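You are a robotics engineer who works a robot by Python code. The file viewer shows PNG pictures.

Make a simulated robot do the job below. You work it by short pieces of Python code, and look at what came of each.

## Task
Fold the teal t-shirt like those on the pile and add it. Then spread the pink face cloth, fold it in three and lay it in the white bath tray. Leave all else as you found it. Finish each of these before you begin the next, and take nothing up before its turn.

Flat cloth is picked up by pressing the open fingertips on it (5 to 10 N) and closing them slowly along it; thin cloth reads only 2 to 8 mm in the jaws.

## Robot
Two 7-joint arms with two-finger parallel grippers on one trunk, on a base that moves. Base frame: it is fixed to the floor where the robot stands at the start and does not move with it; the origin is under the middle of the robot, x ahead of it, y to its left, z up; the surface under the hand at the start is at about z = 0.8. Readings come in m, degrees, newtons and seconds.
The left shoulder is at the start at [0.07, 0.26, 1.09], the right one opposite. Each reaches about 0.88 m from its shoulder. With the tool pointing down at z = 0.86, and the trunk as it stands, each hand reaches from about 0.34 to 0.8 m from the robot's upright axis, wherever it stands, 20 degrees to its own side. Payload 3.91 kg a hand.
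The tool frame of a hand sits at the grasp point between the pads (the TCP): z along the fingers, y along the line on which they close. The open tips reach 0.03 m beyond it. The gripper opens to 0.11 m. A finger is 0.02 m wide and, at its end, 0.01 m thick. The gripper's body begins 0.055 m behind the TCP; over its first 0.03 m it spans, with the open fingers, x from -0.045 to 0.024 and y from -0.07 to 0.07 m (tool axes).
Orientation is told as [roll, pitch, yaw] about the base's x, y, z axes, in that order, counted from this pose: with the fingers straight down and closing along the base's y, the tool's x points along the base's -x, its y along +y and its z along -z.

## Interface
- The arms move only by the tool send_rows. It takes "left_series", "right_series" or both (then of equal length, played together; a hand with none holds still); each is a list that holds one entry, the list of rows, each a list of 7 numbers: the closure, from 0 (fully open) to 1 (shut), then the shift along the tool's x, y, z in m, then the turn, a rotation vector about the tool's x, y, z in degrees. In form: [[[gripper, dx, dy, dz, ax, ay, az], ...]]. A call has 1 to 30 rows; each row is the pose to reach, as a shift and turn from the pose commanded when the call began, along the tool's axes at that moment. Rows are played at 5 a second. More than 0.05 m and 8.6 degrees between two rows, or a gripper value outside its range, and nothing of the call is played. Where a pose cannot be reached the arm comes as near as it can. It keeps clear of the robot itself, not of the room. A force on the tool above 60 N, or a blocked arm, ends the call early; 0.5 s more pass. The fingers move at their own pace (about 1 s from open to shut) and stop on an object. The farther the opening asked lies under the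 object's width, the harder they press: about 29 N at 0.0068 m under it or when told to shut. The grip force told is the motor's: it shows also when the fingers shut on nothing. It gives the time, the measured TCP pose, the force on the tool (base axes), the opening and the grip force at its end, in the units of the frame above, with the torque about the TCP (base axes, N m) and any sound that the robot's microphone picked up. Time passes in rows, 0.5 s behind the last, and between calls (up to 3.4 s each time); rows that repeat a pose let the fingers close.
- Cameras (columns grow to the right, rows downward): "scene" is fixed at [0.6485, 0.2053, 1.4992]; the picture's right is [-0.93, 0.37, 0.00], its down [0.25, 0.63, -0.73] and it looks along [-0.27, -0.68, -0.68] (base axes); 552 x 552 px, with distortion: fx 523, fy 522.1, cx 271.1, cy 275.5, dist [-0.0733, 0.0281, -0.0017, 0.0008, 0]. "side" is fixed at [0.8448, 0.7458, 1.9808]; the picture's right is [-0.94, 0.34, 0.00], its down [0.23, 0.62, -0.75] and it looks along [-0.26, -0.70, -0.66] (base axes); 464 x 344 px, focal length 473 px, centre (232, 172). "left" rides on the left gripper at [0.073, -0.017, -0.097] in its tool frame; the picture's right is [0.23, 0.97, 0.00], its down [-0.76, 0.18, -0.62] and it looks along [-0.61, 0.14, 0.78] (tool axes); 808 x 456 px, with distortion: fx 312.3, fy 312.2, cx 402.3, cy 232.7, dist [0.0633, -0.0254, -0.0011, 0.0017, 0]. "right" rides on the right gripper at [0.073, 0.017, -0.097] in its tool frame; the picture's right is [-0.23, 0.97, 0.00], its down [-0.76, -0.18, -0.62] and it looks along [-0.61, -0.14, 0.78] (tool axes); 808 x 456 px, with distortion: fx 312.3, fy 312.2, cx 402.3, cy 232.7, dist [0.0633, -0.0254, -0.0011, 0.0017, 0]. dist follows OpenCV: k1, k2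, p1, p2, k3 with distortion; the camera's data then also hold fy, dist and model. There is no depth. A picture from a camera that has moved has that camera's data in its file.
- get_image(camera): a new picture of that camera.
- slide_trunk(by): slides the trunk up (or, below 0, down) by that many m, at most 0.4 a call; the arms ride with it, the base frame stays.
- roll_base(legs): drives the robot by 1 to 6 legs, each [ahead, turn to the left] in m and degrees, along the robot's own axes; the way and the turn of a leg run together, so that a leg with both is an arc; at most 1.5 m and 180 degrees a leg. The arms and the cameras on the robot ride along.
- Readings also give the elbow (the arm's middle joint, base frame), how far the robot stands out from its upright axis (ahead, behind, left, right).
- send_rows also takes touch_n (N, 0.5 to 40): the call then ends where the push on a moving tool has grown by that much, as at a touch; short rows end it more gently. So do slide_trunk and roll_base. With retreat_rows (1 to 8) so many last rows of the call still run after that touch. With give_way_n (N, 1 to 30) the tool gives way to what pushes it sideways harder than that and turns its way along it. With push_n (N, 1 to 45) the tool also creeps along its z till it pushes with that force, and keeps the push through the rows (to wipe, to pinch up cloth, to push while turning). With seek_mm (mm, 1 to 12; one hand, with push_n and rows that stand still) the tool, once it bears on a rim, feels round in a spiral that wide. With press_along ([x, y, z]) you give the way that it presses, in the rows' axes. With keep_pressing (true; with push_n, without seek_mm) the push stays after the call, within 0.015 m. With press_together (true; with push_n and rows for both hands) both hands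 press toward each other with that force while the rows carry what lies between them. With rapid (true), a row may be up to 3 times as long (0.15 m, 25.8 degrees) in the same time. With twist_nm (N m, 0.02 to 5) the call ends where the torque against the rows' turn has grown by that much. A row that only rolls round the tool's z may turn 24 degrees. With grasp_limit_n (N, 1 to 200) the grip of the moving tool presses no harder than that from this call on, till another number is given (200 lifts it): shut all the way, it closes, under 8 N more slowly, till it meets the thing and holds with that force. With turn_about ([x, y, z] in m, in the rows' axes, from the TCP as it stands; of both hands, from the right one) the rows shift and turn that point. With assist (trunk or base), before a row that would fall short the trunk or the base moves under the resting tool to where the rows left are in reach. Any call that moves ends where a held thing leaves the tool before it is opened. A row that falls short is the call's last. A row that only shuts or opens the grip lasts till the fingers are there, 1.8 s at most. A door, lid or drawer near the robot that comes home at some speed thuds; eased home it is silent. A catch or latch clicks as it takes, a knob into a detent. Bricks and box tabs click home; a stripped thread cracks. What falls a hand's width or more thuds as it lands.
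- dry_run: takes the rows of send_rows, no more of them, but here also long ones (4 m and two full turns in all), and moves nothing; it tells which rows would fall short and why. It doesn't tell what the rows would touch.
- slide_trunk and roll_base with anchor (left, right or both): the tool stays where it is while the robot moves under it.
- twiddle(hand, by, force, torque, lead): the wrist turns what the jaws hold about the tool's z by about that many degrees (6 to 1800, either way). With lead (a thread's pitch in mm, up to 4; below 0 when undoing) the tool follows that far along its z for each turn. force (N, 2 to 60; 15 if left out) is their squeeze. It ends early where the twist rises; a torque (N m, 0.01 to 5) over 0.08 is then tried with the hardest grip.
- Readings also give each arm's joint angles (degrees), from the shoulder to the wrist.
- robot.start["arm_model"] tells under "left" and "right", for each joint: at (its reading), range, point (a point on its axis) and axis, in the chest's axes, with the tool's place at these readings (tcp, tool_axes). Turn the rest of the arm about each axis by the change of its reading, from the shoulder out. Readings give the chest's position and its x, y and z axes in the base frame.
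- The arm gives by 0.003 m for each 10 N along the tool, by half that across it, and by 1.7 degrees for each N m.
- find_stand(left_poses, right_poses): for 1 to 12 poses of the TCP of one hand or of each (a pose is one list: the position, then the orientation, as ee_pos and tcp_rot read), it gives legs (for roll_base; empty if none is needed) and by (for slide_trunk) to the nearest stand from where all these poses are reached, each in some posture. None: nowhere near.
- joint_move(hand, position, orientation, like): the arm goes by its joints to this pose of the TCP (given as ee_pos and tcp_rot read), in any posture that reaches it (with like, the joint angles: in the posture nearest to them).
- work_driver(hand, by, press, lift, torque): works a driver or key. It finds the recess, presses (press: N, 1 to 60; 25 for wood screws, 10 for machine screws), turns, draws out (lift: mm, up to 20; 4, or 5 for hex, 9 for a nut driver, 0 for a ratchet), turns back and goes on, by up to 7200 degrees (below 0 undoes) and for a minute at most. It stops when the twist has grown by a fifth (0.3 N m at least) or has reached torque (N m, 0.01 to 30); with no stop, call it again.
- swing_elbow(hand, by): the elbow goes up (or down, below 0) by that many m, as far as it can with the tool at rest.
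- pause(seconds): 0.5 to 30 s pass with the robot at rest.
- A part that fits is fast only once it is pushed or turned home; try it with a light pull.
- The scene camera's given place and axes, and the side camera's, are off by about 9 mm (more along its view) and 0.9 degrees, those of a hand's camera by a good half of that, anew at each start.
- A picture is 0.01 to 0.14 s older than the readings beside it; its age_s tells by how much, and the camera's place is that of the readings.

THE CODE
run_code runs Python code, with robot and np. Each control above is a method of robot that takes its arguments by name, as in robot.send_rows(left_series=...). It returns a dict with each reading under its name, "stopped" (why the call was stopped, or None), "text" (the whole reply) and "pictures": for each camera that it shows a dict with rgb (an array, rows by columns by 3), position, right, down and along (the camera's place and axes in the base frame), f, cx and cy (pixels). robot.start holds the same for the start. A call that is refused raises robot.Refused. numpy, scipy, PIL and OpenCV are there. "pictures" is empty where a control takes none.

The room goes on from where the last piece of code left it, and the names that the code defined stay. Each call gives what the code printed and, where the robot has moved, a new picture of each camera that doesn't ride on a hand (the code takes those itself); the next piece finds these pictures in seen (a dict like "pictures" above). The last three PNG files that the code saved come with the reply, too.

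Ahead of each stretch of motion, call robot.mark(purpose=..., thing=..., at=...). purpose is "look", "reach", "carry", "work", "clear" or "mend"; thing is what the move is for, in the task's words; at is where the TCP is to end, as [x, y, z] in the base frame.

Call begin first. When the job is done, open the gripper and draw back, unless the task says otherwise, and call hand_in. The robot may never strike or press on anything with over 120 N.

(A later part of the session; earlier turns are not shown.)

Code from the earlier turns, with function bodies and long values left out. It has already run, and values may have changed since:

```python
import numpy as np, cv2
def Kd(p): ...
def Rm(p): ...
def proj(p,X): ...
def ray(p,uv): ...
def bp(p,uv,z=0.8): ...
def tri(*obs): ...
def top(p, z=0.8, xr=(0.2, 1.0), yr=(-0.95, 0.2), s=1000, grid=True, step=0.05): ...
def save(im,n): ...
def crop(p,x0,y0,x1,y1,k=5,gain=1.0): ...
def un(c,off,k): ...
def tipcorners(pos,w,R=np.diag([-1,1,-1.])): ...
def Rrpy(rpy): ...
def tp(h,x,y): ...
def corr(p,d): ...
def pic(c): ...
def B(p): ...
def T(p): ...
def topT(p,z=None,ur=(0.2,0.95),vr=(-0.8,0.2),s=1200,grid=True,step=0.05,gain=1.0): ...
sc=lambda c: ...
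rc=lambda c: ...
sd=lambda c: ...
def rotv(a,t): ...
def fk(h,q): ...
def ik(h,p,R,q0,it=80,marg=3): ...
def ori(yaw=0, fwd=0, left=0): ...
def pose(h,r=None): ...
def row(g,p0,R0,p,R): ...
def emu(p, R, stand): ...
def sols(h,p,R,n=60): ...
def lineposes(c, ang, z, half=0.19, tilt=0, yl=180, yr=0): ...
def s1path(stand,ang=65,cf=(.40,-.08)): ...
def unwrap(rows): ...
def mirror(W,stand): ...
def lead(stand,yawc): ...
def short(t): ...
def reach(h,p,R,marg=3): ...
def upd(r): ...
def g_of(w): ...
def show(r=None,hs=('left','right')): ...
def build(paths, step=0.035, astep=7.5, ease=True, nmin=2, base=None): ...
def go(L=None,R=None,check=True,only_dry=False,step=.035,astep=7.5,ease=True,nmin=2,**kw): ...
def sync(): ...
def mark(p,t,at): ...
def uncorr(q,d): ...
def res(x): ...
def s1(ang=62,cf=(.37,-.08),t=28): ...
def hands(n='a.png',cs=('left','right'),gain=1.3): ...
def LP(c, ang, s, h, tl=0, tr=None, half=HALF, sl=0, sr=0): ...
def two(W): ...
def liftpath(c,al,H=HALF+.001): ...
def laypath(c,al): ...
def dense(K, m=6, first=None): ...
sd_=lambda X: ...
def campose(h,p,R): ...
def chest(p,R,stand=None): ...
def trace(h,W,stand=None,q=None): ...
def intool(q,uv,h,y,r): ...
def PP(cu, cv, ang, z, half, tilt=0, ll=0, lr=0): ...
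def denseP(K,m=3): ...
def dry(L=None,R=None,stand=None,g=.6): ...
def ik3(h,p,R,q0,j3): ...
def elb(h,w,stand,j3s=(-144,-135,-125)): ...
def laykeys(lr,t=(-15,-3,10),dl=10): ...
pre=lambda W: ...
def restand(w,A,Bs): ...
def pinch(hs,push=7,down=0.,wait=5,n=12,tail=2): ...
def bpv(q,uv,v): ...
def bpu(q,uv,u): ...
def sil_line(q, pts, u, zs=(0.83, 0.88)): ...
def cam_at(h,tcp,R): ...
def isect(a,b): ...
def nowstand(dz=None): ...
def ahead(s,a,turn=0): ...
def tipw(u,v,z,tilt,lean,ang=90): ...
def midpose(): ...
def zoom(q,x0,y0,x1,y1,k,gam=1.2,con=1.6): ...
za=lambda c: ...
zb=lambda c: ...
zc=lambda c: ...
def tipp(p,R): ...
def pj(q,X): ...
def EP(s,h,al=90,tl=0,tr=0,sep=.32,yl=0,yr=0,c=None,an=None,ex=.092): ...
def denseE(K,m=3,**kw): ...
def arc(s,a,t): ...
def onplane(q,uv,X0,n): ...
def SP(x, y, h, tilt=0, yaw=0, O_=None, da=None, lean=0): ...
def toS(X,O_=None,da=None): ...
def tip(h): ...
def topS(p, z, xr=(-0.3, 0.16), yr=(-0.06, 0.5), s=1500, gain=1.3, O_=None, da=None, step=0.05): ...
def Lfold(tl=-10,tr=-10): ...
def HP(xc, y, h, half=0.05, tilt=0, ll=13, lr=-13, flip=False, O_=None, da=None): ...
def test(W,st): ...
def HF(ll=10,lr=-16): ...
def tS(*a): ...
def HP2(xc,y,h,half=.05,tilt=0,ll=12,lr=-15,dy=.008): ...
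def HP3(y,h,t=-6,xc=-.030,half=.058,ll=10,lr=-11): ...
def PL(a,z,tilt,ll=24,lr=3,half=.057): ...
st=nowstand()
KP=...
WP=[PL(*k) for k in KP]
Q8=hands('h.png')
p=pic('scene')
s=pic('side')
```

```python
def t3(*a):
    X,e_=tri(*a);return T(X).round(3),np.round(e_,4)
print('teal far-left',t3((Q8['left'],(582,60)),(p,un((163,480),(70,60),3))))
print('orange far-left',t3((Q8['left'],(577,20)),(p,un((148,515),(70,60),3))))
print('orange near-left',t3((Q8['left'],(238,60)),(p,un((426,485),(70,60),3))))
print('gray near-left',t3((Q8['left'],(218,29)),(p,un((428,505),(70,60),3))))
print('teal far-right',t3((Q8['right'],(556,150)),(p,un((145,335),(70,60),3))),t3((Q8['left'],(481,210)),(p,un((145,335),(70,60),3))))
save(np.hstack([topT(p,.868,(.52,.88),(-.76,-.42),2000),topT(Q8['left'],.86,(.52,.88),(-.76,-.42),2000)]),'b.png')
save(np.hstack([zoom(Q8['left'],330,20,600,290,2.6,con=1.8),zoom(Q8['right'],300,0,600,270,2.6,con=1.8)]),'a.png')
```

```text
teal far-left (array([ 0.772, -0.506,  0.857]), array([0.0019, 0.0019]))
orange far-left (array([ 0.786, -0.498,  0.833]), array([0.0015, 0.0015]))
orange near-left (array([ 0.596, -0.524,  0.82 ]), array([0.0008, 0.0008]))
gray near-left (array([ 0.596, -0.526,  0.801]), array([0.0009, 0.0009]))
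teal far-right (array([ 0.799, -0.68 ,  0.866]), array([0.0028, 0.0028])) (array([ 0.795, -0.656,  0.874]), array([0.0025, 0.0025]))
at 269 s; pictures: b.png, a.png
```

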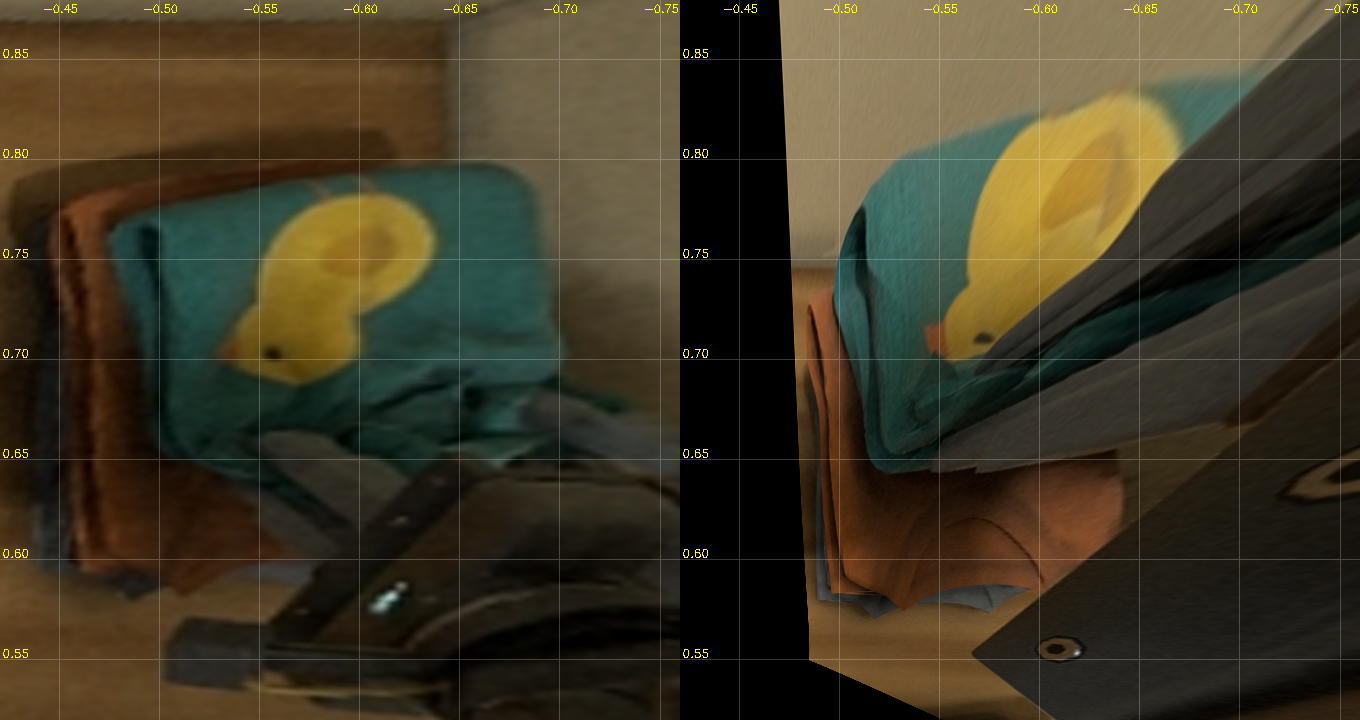

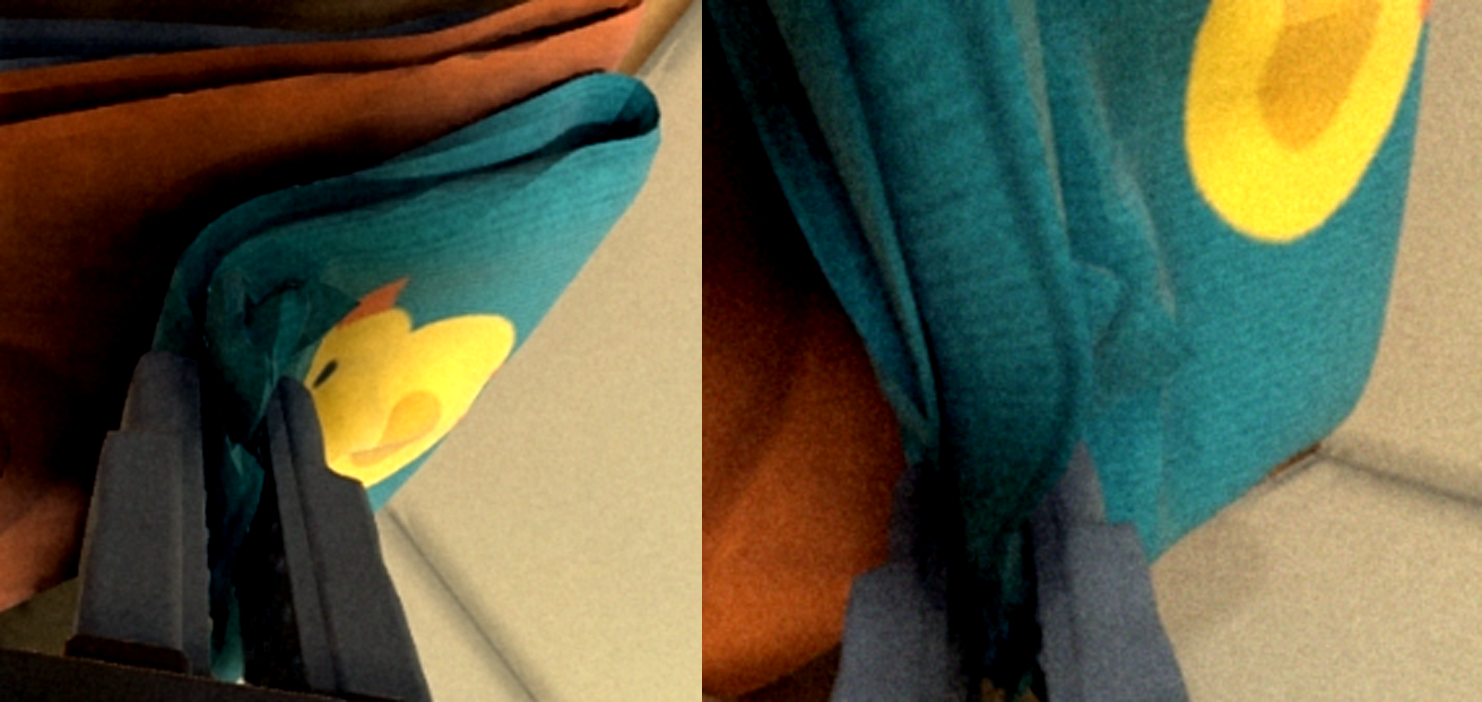

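```python
w0=PL(-.053,.868,36,24,3);w1=PL(-.058,.87,35,24,3);w2=PL(-.085,.89,27,24,3);w3=PL(-.10,.945,14,24,4)
print([elb('right',w[1],st,(-140,-130)) for w in (w0,w1,w2,w3)])
mark('carry','teal t-shirt (onto the pile)',w0[0][0])
r=go(**two([w0]),step=.006,nmin=3)
mark('clear','teal t-shirt',w3[0][0])
g4=g_of(.042)
r=go(L=[w1[0]+(g4,)],R=[w1[1]+(g4,)],nmin=5,ease=False)
r=go(L=[w2[0]+(g4,),w3[0]+(g4,)],R=[w2[1]+(g4,),w3[1]+(g4,)],step=.012,astep=4)
show()
Q8=hands('h.png')
p=pic('scene');s=pic('side');save(np.hstack([zoom(p,90,120,250,280,4.5,con=1.5),zoom(s,135,85,215,165,9,con=1.5)]),'a.png')
```

```text
[[-0.637, -0.645], [-0.639, -0.647], [-0.643, -0.651], [-0.614, -0.622]]
t 273.9 stopped: None base [0.0413, -0.1379, -42.5] chest z 1.2948
  left TCP [ 0.5828 -0.5435  0.9722] tip [ 0.5913 -0.5545  0.9456] z [ 0.28 -0.37 -0.89] x [-0.05  0.92 -0.39] F [ 0.  -0.8 -0.1] w 0.0416 gf 0.0 q [76, -18, -77, 39, -62, -33, 75] elb [ 0.49 -0.21  1.22]
  right TCP [ 0.6023 -0.6649  0.9743] tip [ 0.6099 -0.6658  0.9453] z [ 0.25 -0.03 -0.97] x [-0.14  0.99 -0.07] F [-0.4  0.4 -1.9] w 0.042 gf 0.0 q [100, 13, -141, 59, -36, 23, -156] elb [ 0.32 -0.62  1.33]
at 274 s; pictures: scene, side, h.png, a.png
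```

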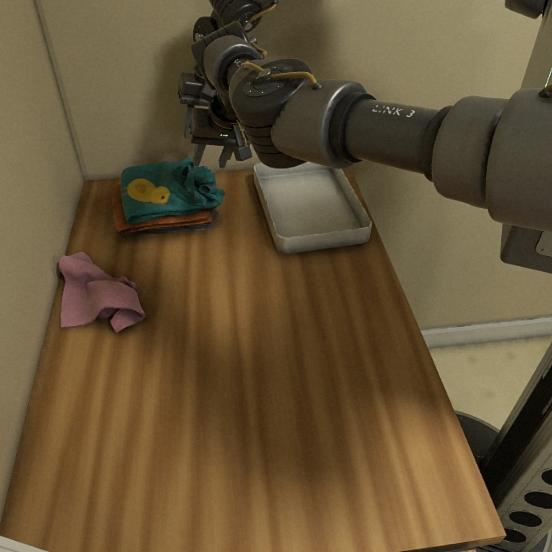

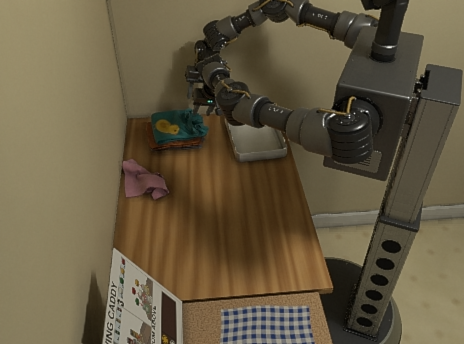

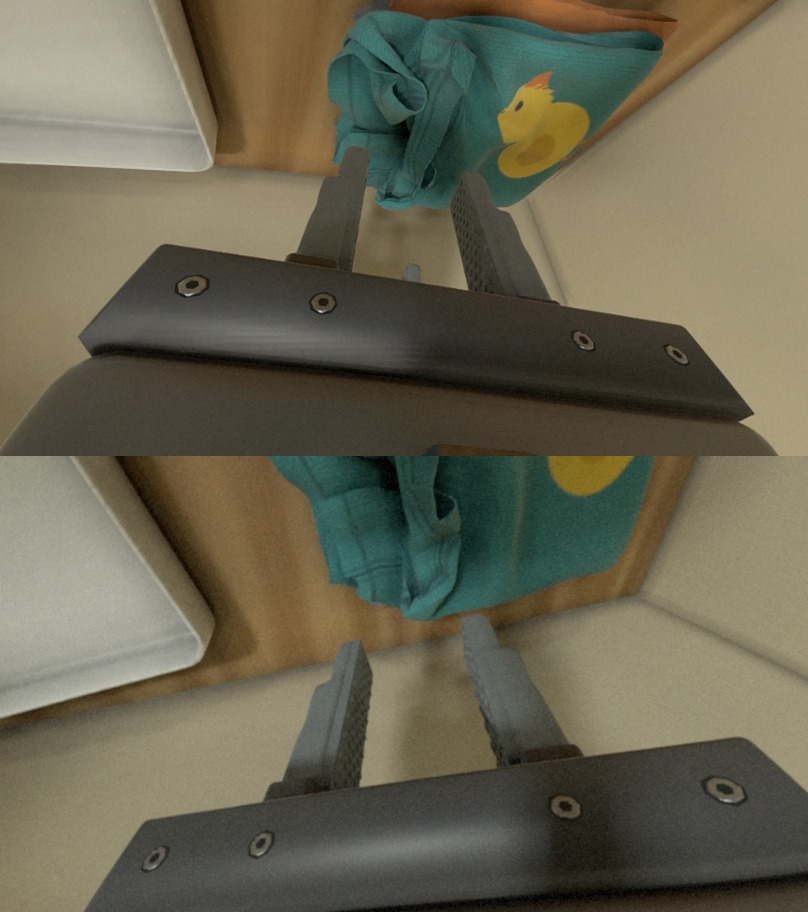

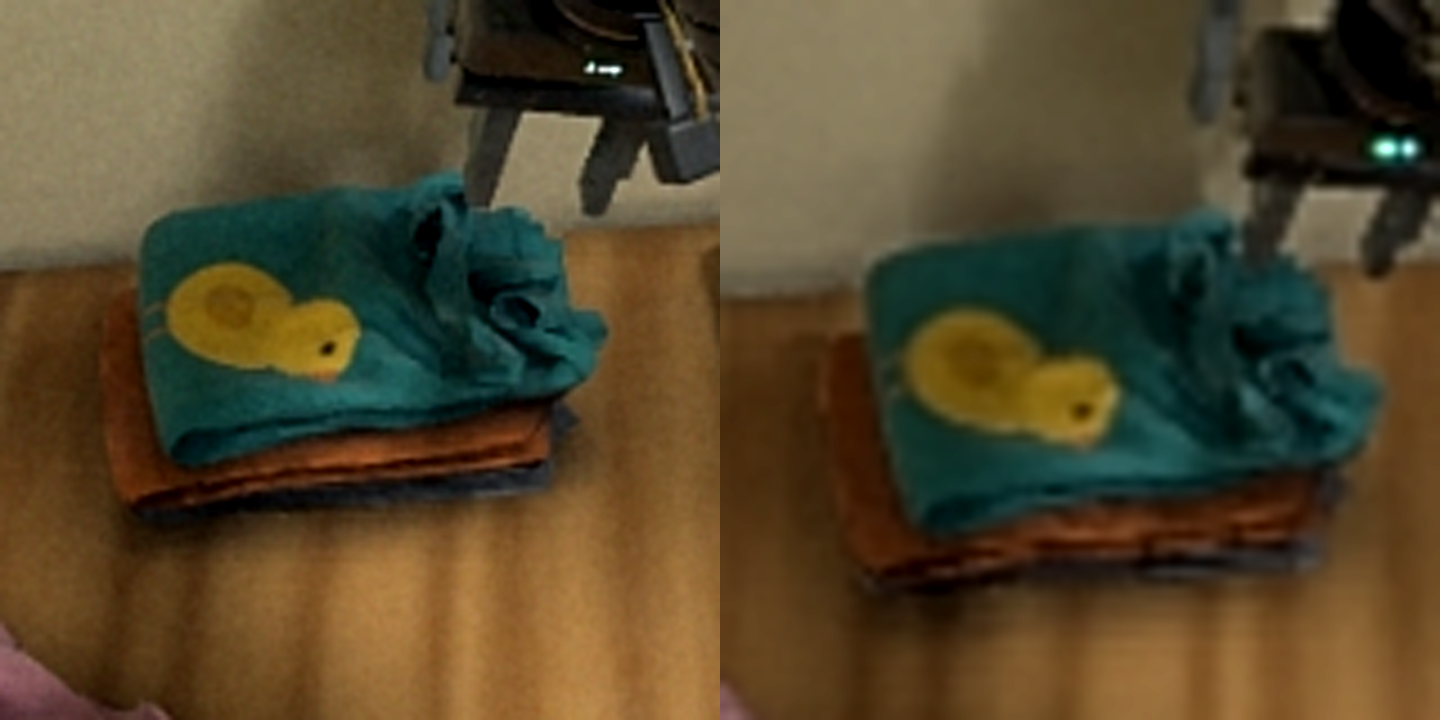

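```python
save(zoom(Q8['left'],310,0,560,220,5,con=1.8),'a.png')
save(zoom(Q8['right'],260,0,540,180,4.5,con=1.8),'b.png')
save(np.hstack([topT(Q8['left'],.87,(.52,.82),(-.72,-.47),2400),topT(p,.87,(.52,.82),(-.72,-.47),2400)]),'c.png')
```

```text
at 274 s; pictures: a.png, b.png, c.png
```

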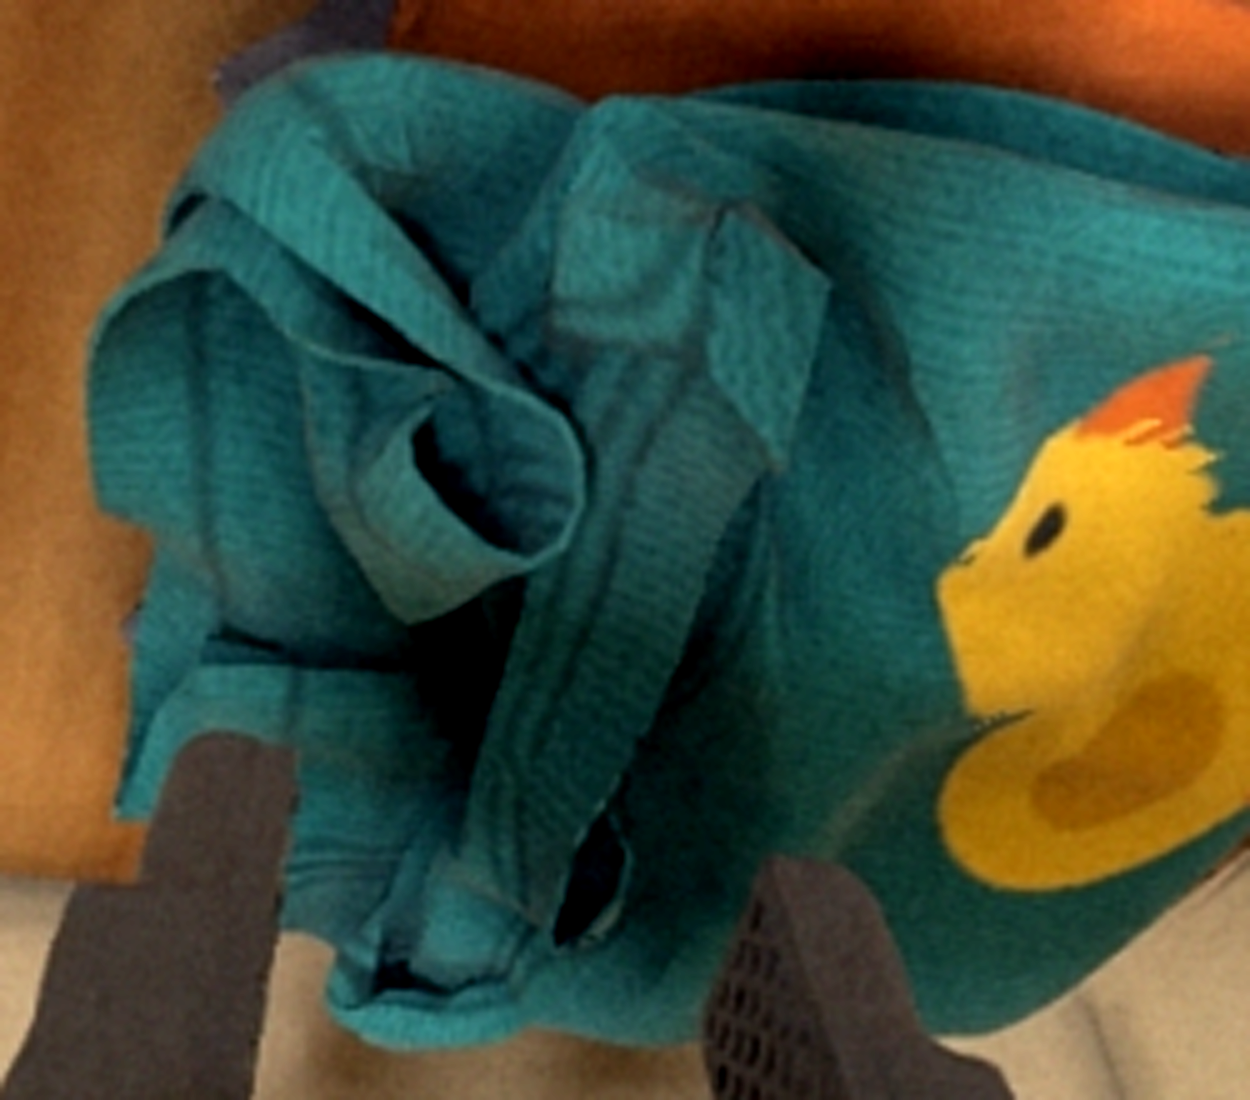

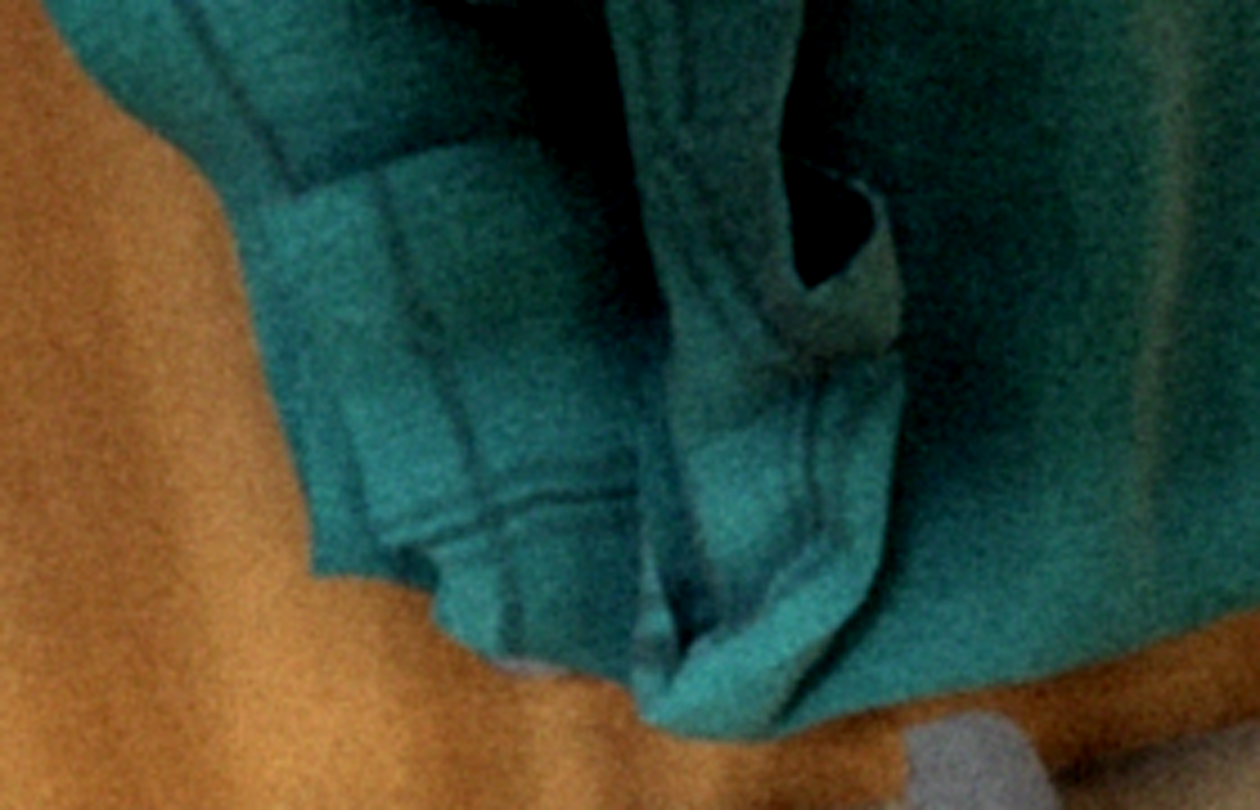

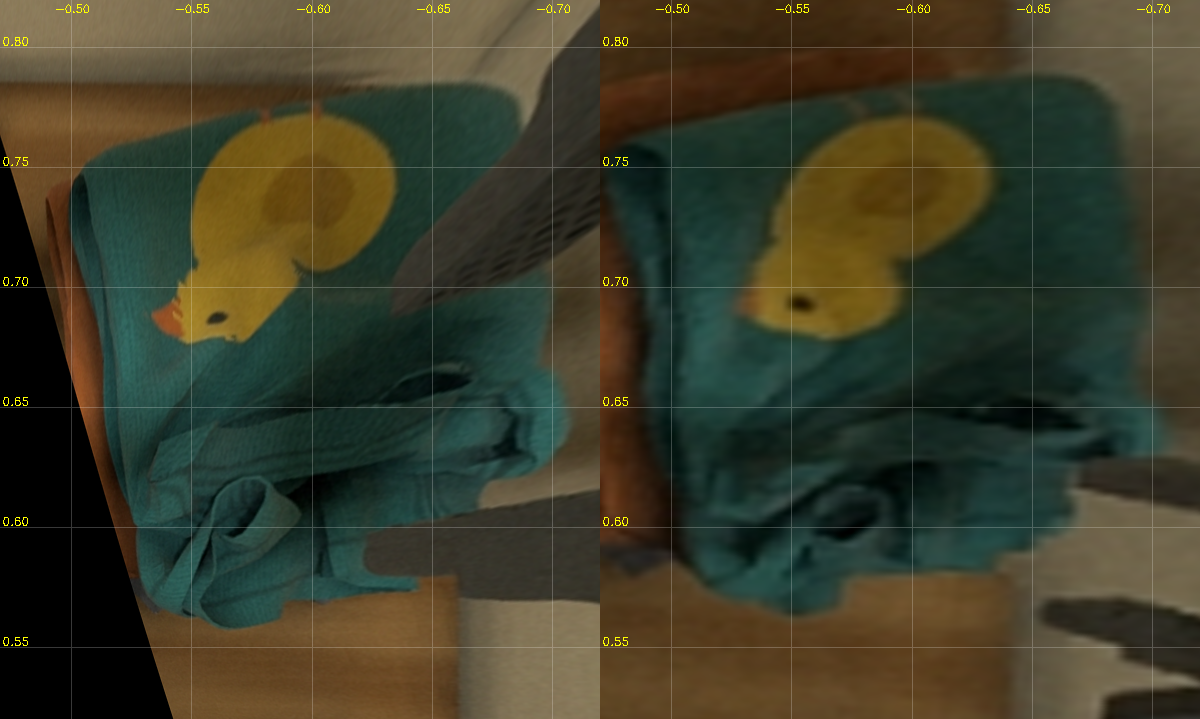

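```python
save(zoom(p,160,150,235,225,12,gam=1.3,con=2.2),'a.png')
ql=lambda a:(Q8['left'],un(a,(310,0),5)); qr=lambda a:(Q8['right'],un(a,(260,0),4.5))
print('L notch',t3(ql((558,942)),qr((810,288))))
print('L band top',t3(ql((617,815)),qr((865,180))))
print('L shoulder',t3(ql((385,992)),qr((685,645))))
print('L corner',t3(ql((335,1000)),qr((645,720))))
print('hem corner',t3(ql((118,818)),qr((313,573))))
print('flap corner',t3(ql((210,640)),qr((298,190))))
print('duck wing',t3((Q8['left'],(500,160)),(p,(146,197))))
print('duck eye',t3(ql((1045,528)),(p,un((328,348),(90,120),4.5))))
def epi(q,uv,zs,q2,off,k,im,col):
    for z in zs:
        X=T(bp(q,uv,z))[0];w=(pj(q2,X)-np.array(off)+.5)*k;cv2.circle(im,(int(w[0]),int(w[1])),3,col,1)
        print(np.round(X,3),end=' ')
    print()
im=zoom(p,160,150,235,225,12,gam=1.3,con=2.2)
zs=(.86,.87,.88,.89,.9)
epi(*ql((828,287)),zs,p,(160,150),12,im,(255,0,0));epi(*ql((778,470)),zs,p,(160,150),12,im,(255,255,0));epi(*ql((410,622)),zs,p,(160,150),12,im,(255,0,255));epi(*ql((620,100)),zs,p,(160,150),12,im,(255,255,255))
save(im,'a.png')
```

```text
L notch (array([ 0.64 , -0.628,  0.897]), array([0.0009, 0.0009]))
L band top (array([ 0.654, -0.624,  0.874]), array([0.0019, 0.0019]))
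L shoulder (array([ 0.629, -0.674,  0.878]), array([0.0005, 0.0005]))
L corner (array([ 0.624, -0.687,  0.872]), array([0.0002, 0.0002]))
hem corner (array([ 0.58 , -0.665,  0.853]), array([0.0008, 0.0008]))
flap corner (array([ 0.588, -0.62 ,  0.854]), array([0.0026, 0.0026]))
duck wing (array([ 0.743, -0.637,  0.832]), array([0.0128, 0.0128]))
duck eye (array([ 0.695, -0.566,  0.862]), array([0.0001, 0.0001]))
[ 0.642 -0.543  0.86 ] [ 0.636 -0.537  0.87 ] [ 0.629 -0.532  0.88 ] [ 0.622 -0.526  0.89 ] [ 0.616 -0.52   0.9  ] 
[ 0.651 -0.568  0.86 ] [ 0.644 -0.561  0.87 ] [ 0.637 -0.553  0.88 ] [ 0.629 -0.546  0.89 ] [ 0.622 -0.539  0.9  ] 
[ 0.611 -0.605  0.86 ] [ 0.606 -0.595  0.87 ] [ 0.601 -0.586  0.88 ] [ 0.596 -0.577  0.89 ] [ 0.592 -0.567  0.9  ] 
[ 0.608 -0.531  0.86 ] [ 0.603 -0.526  0.87 ] [ 0.599 -0.521  0.88 ] [ 0.594 -0.516  0.89 ] [ 0.589 -0.511  0.9  ]
at 274 s; pictures: a.png
```

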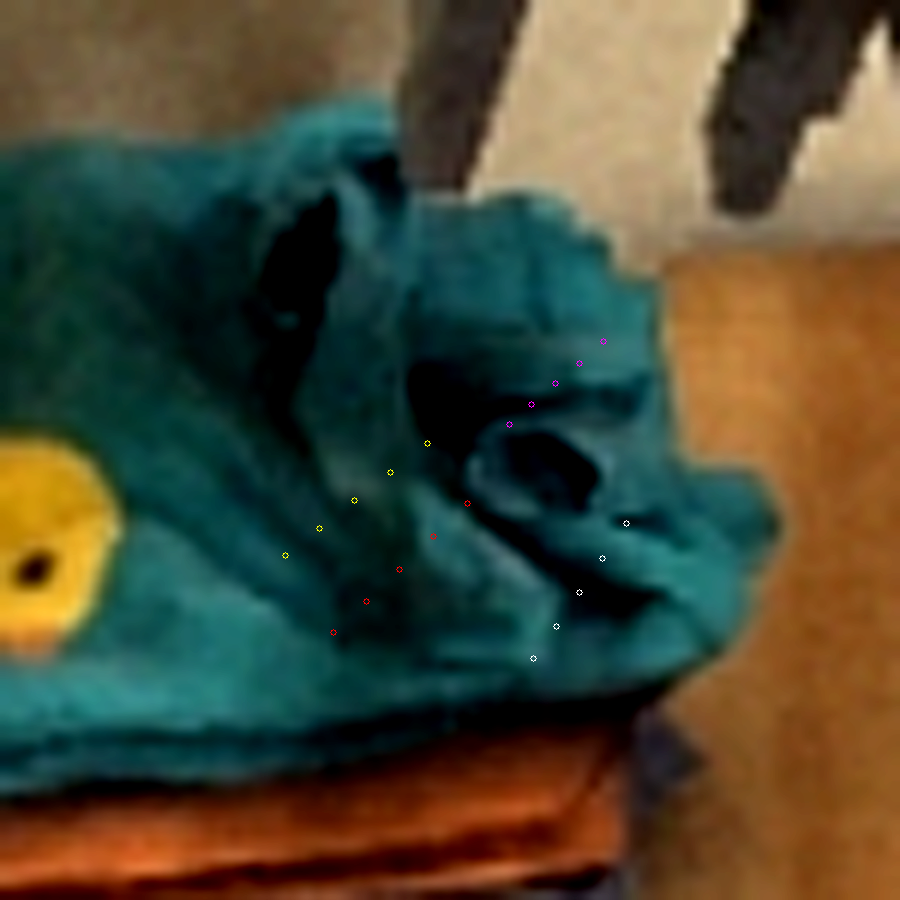

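```python
def SW(ul,zl,ur,zr,tilt,vl=-.548,vr=-.657,ll=24,lr=3):
    a=PP(ul,vl,96,zl,0,tilt,ll,lr)[0];b=PP(ur,vr,96,zr,0,tilt,ll,lr)[1];return [a,b]
WS=[SW(.645,.925,.66,.93,24),SW(.668,.89,.682,.897,30),SW(.664,.865,.677,.871,30),SW(.63,.862,.642,.868,24),SW(.595,.859,.607,.863,17),SW(.56,.857,.572,.859,10),SW(.545,.88,.556,.882,6),SW(.55,.945,.565,.945,8)]
print(test(WS,None),[elb('right',w[1],st,(-140,)) for w in WS])
gs=g_of(.004)
mark('mend','teal t-shirt (smooth the collar)',WS[5][0][0])
r=go(L=[w[0]+(gs,) for w in WS[:3]],R=[w[1]+(gs,) for w in WS[:3]],step=.016,astep=5,only_dry=True)
```

```text
every row is in reach [[-0.608], [-0.603], [-0.6], [-0.612], [-0.615], [-0.616], [-0.617], [-0.623]]
rows 9 DRY: every row is in reach
at 274 s; pictures: scene, side
```

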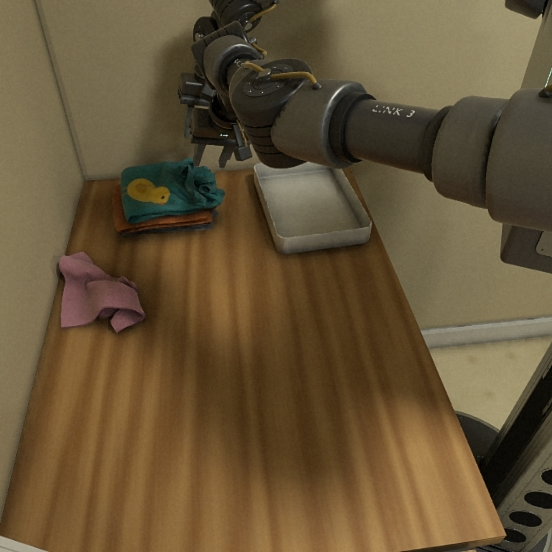

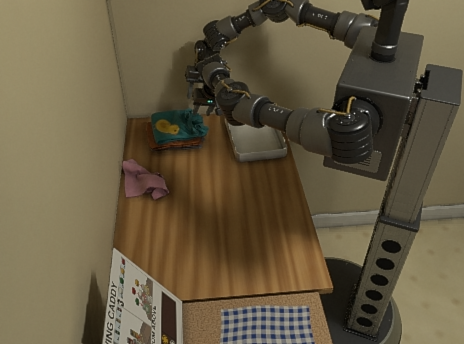

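```python
WS=[SW(.645,.925,.66,.93,20),SW(.668,.89,.682,.897,26),SW(.666,.866,.678,.872,26)]
r=go(L=[w[0]+(gs,) for w in WS[:3]],R=[w[1]+(gs,) for w in WS[:3]],step=.014,astep=5)
show()
Q9=hands('h.png')
p=pic('scene');save(zoom(p,140,140,235,225,10,gam=1.3,con=2.0),'a.png')
```

```text
t 277.9 stopped: None base [0.0413, -0.1379, -42.5] chest z 1.295
  left TCP [ 0.6524 -0.5375  0.8906] tip [ 0.6654 -0.5485  0.8659] z [ 0.44 -0.37 -0.82] x [ 0.08  0.93 -0.37] F [-0.  -0.6  0.3] w 0.005 gf 0.1 q [61, -18, -59, 27, -26, -47, 20] elb [ 0.47 -0.2   1.14]
  right TCP [ 0.6647 -0.658   0.8983] tip [ 0.6778 -0.658   0.8713] z [ 0.44 -0.   -0.9 ] x [-0.08  1.   -0.04] F [-0.9  0.5 -1.1] w 0.0034 gf 0.1 q [84, 8, -138, 37, -24, 22, -156] elb [ 0.33 -0.58  1.24]
at 278 s; pictures: scene, side, h.png, a.png
```

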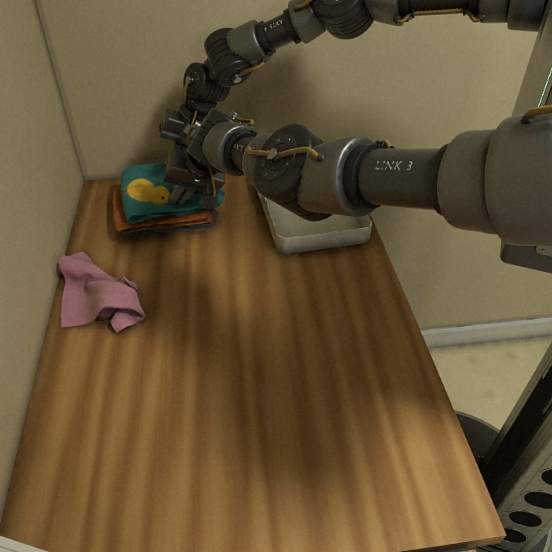

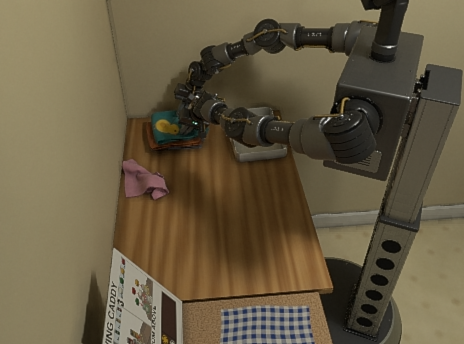

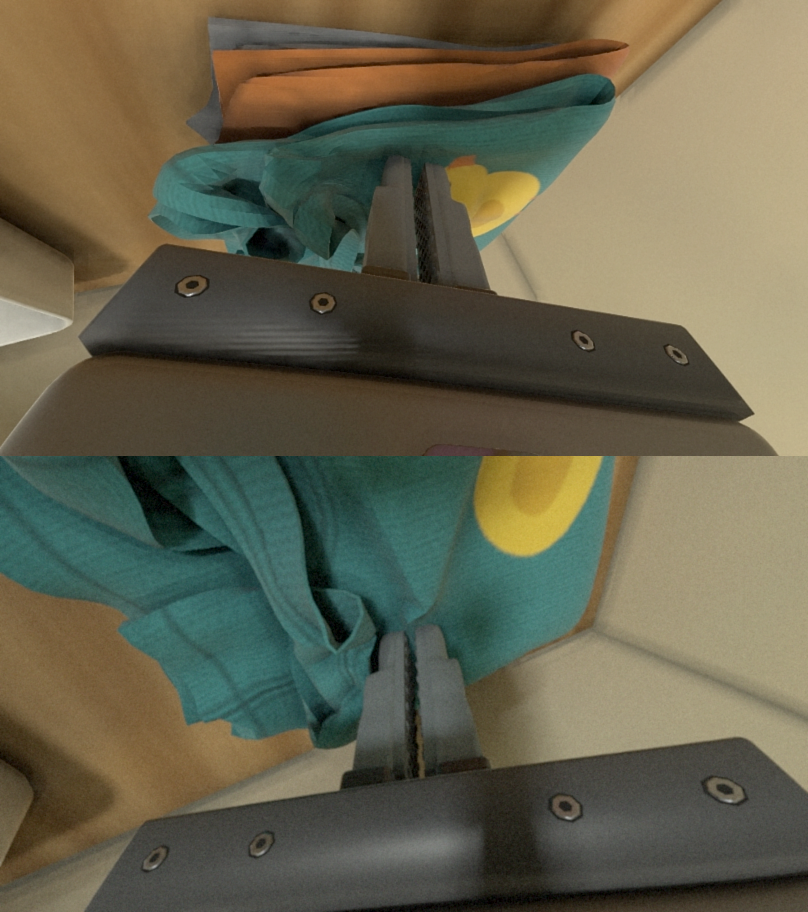

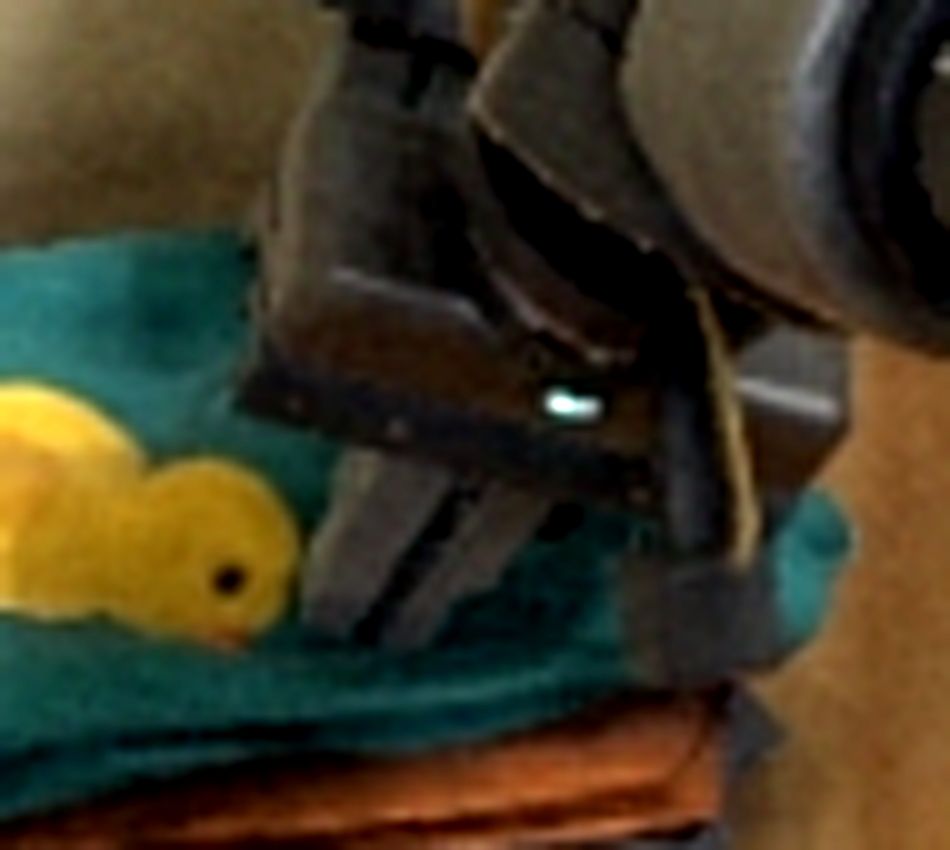

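```python
print(t3(ql((828,287)),(Q9['left'],(330,258))))
WS=[SW(.632,.865,.644,.872,20),SW(.598,.862,.61,.867,13),SW(.568,.861,.58,.863,7)]
r=go(**two(WS),step=.009,astep=4)
show()
Q10=hands('h.png')
p=pic('scene');save(zoom(p,100,140,250,240,7,gam=1.3,con=2.0),'a.png')
```

```text
(array([ 0.611, -0.516,  0.909]), array([0.0006, 0.0006]))
t 281.2 stopped: None base [0.0413, -0.1379, -42.5] chest z 1.2953
  left TCP [ 0.5629 -0.537   0.8885] tip [ 0.5676 -0.5486  0.8612] z [ 0.15 -0.39 -0.91] x [-0.05  0.92 -0.4 ] F [ 0.1 -0.7  0. ] w 0.0042 gf 0.1 q [54, -18, -43, 39, -44, -56, 31] elb [ 0.46 -0.18  1.11]
  right TCP [ 0.576  -0.6566  0.8932] tip [ 0.5799 -0.6578  0.8635] z [ 0.13 -0.04 -0.99] x [-0.1   0.99 -0.05] F [-0.1  0.2 -1.3] w 0.0036 gf 1.0 q [90, 10, -140, 51, -41, 24, -158] elb [ 0.33 -0.6   1.27]
at 281 s; pictures: scene, side, h.png, a.png
```

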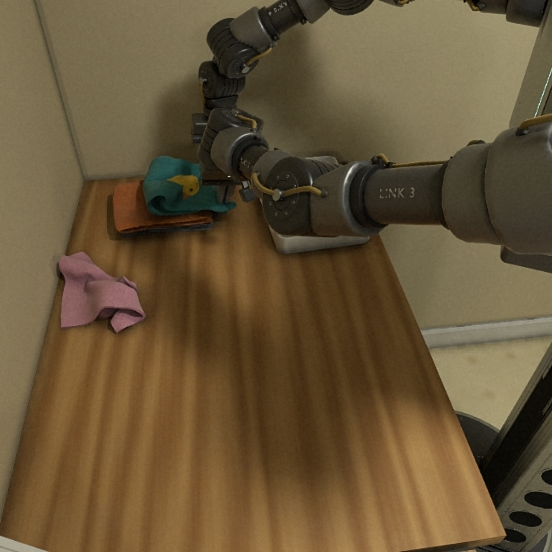

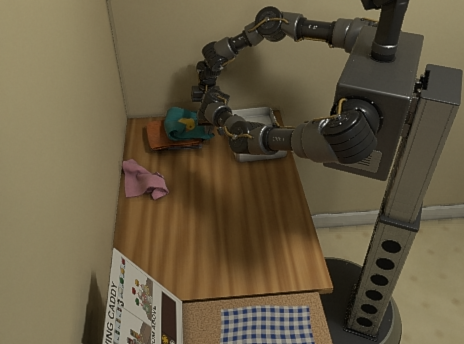

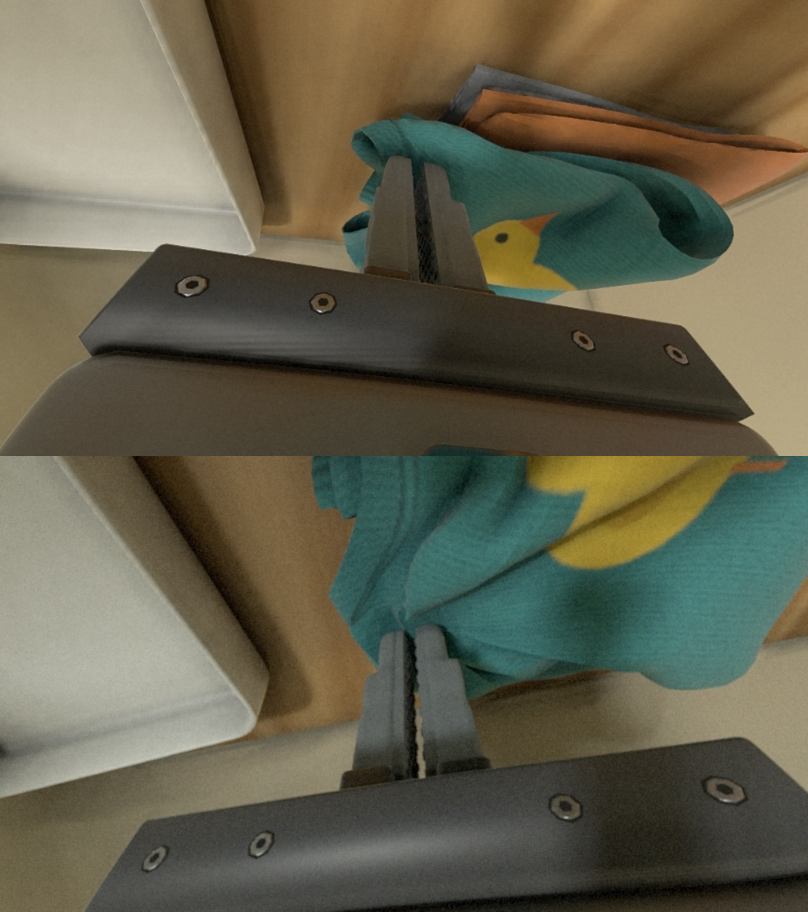

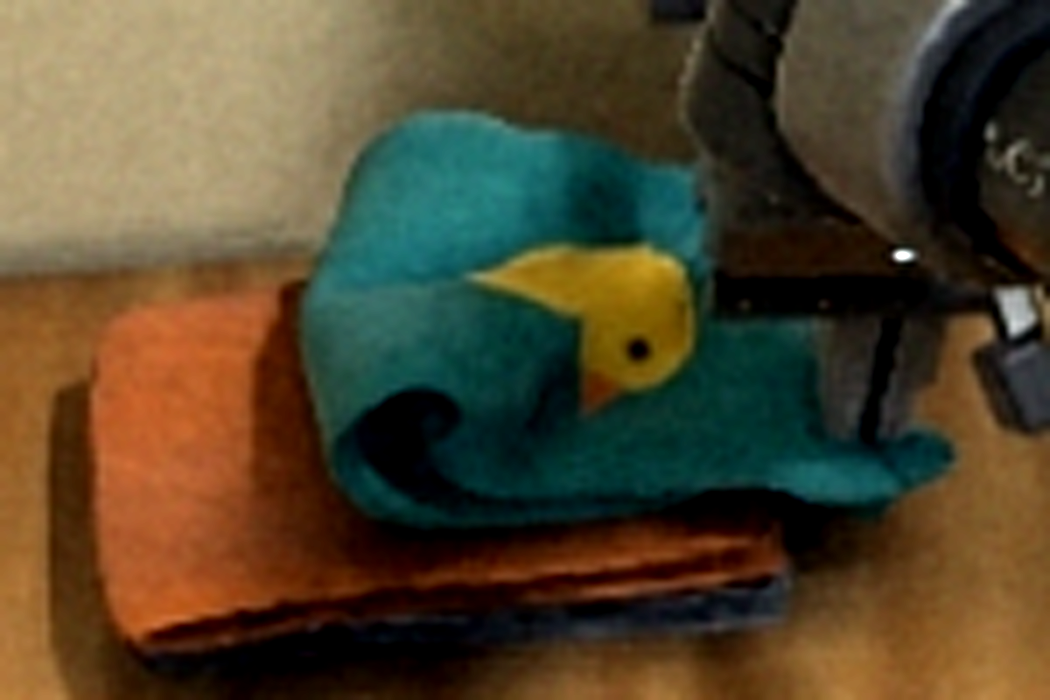

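```python
mark('mend','teal t-shirt (unroll its far fold)',SW(.64,.86,.65,.866,22)[0][0])
WS=[SW(.59,.859,.602,.863,12),SW(.615,.859,.627,.864,17)]
r=go(**two(WS),step=.007,astep=4)
show()
Q11=hands('h.png')
p=pic('scene');save(zoom(p,100,140,250,240,7,gam=1.3,con=2.0),'a.png')
```

```text
t 283.2 stopped: None base [0.0413, -0.1379, -42.5] chest z 1.2953
  left TCP [ 0.605  -0.5376  0.8852] tip [ 0.6143 -0.549   0.859 ] z [ 0.31 -0.38 -0.87] x [ 0.03  0.92 -0.39] F [-0.6 -0.6  0.7] w 0.0042 gf 0.2 q [57, -17, -52, 36, -34, -52, 26] elb [ 0.46 -0.18  1.12]
  right TCP [ 0.6182 -0.6562  0.8926] tip [ 0.627  -0.6569  0.8639] z [ 0.29 -0.02 -0.96] x [-0.09  0.99 -0.05] F [-1.1 -0.1 -0.9] w 0.0034 gf 0.1 q [88, 10, -137, 47, -34, 20, -158] elb [ 0.33 -0.6   1.26]
at 283 s; pictures: scene, side, h.png, a.png
```

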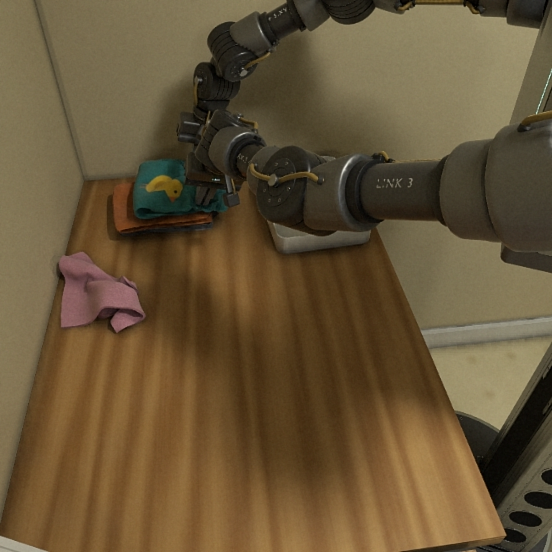

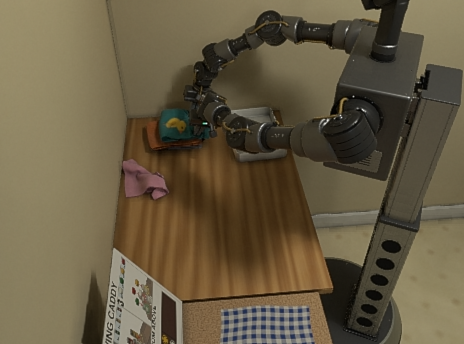

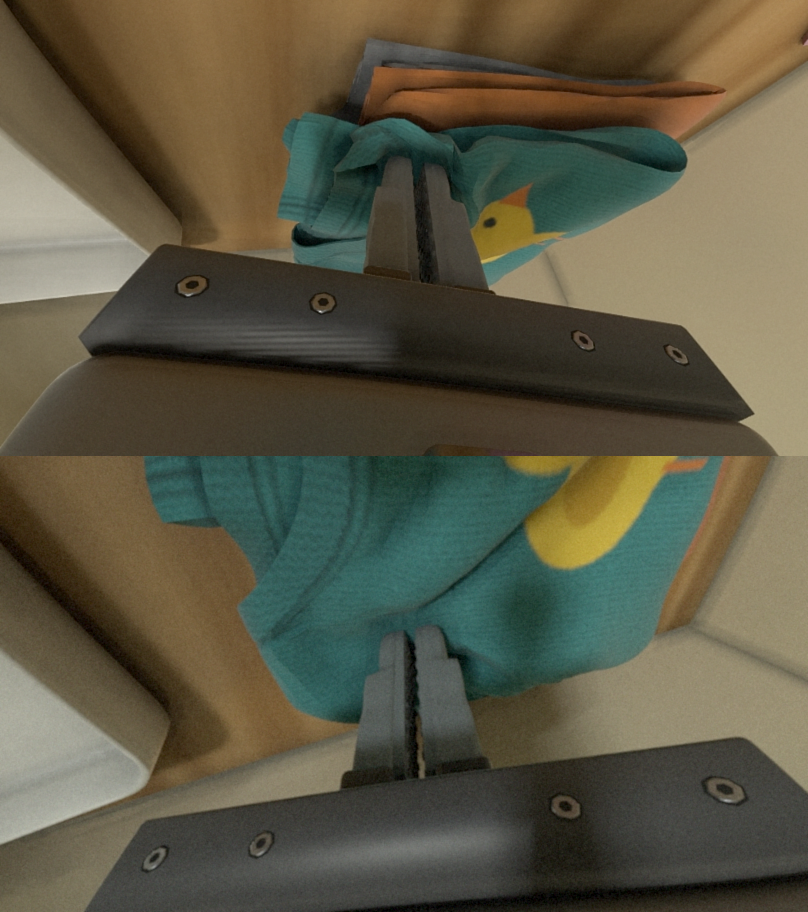

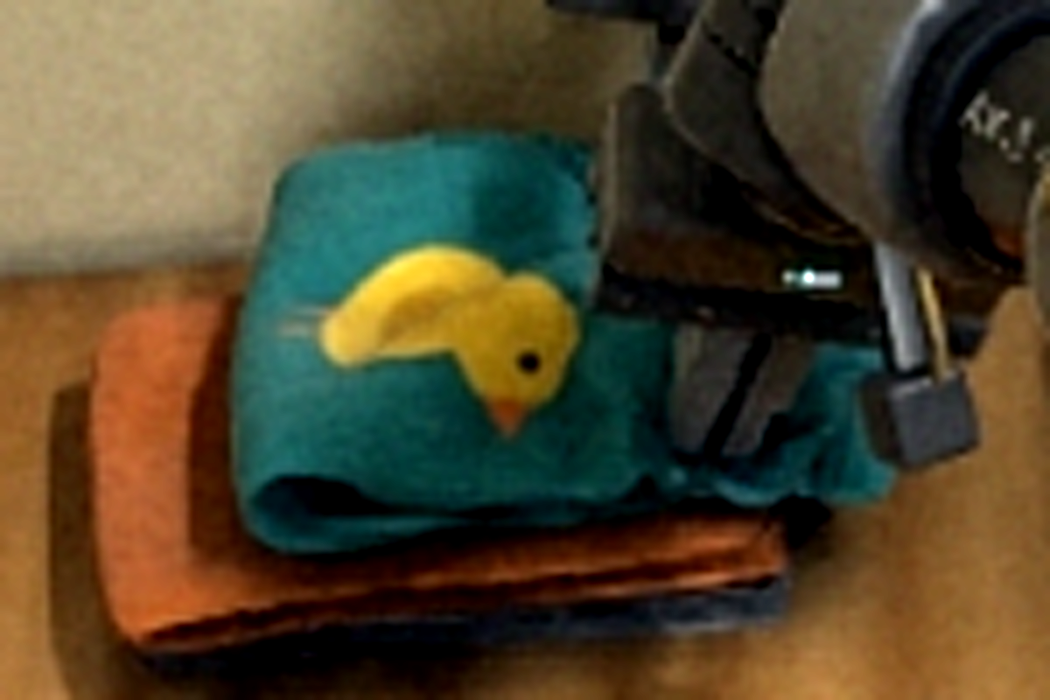

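```python
ps=lambda a:(p,un(a,(100,140),7))
print('eye',t3((Q11['left'],(489,223)),ps((530,362))))
print('far-left',t3((Q11['left'],(684,160)),ps((250,520))))
print('hem left',t3((Q11['left'],(300,116)),ps((885,495))))
print('hem flap corner',t3((Q11['left'],(278,217)),(Q11['right'],(163,66))))
print('L collar tip',t3((Q11['left'],(293,230)),(Q11['right'],(238,150))))
print('far right',t3((Q11['right'],(650,190)),ps((285,170))))
save(zoom(Q11['left'],260,90,520,290,5,con=1.8),'a.png')
save(zoom(Q11['right'],130,0,560,290,3,con=1.8),'b.png')
```

```text
eye (array([ 0.666, -0.571,  0.872]), array([0.0012, 0.0012]))
far-left (array([ 0.748, -0.514,  0.866]), array([0.0043, 0.0043]))
hem left (array([ 0.564, -0.542,  0.833]), array([0.0014, 0.0014]))
hem flap corner (array([ 0.556, -0.596,  0.852]), array([0.0012, 0.0012]))
L collar tip (array([ 0.564, -0.628,  0.844]), array([0.0002, 0.0002]))
far right (array([ 0.747, -0.685,  0.876]), array([0.0016, 0.0016]))
at 283 s; pictures: a.png, b.png
```

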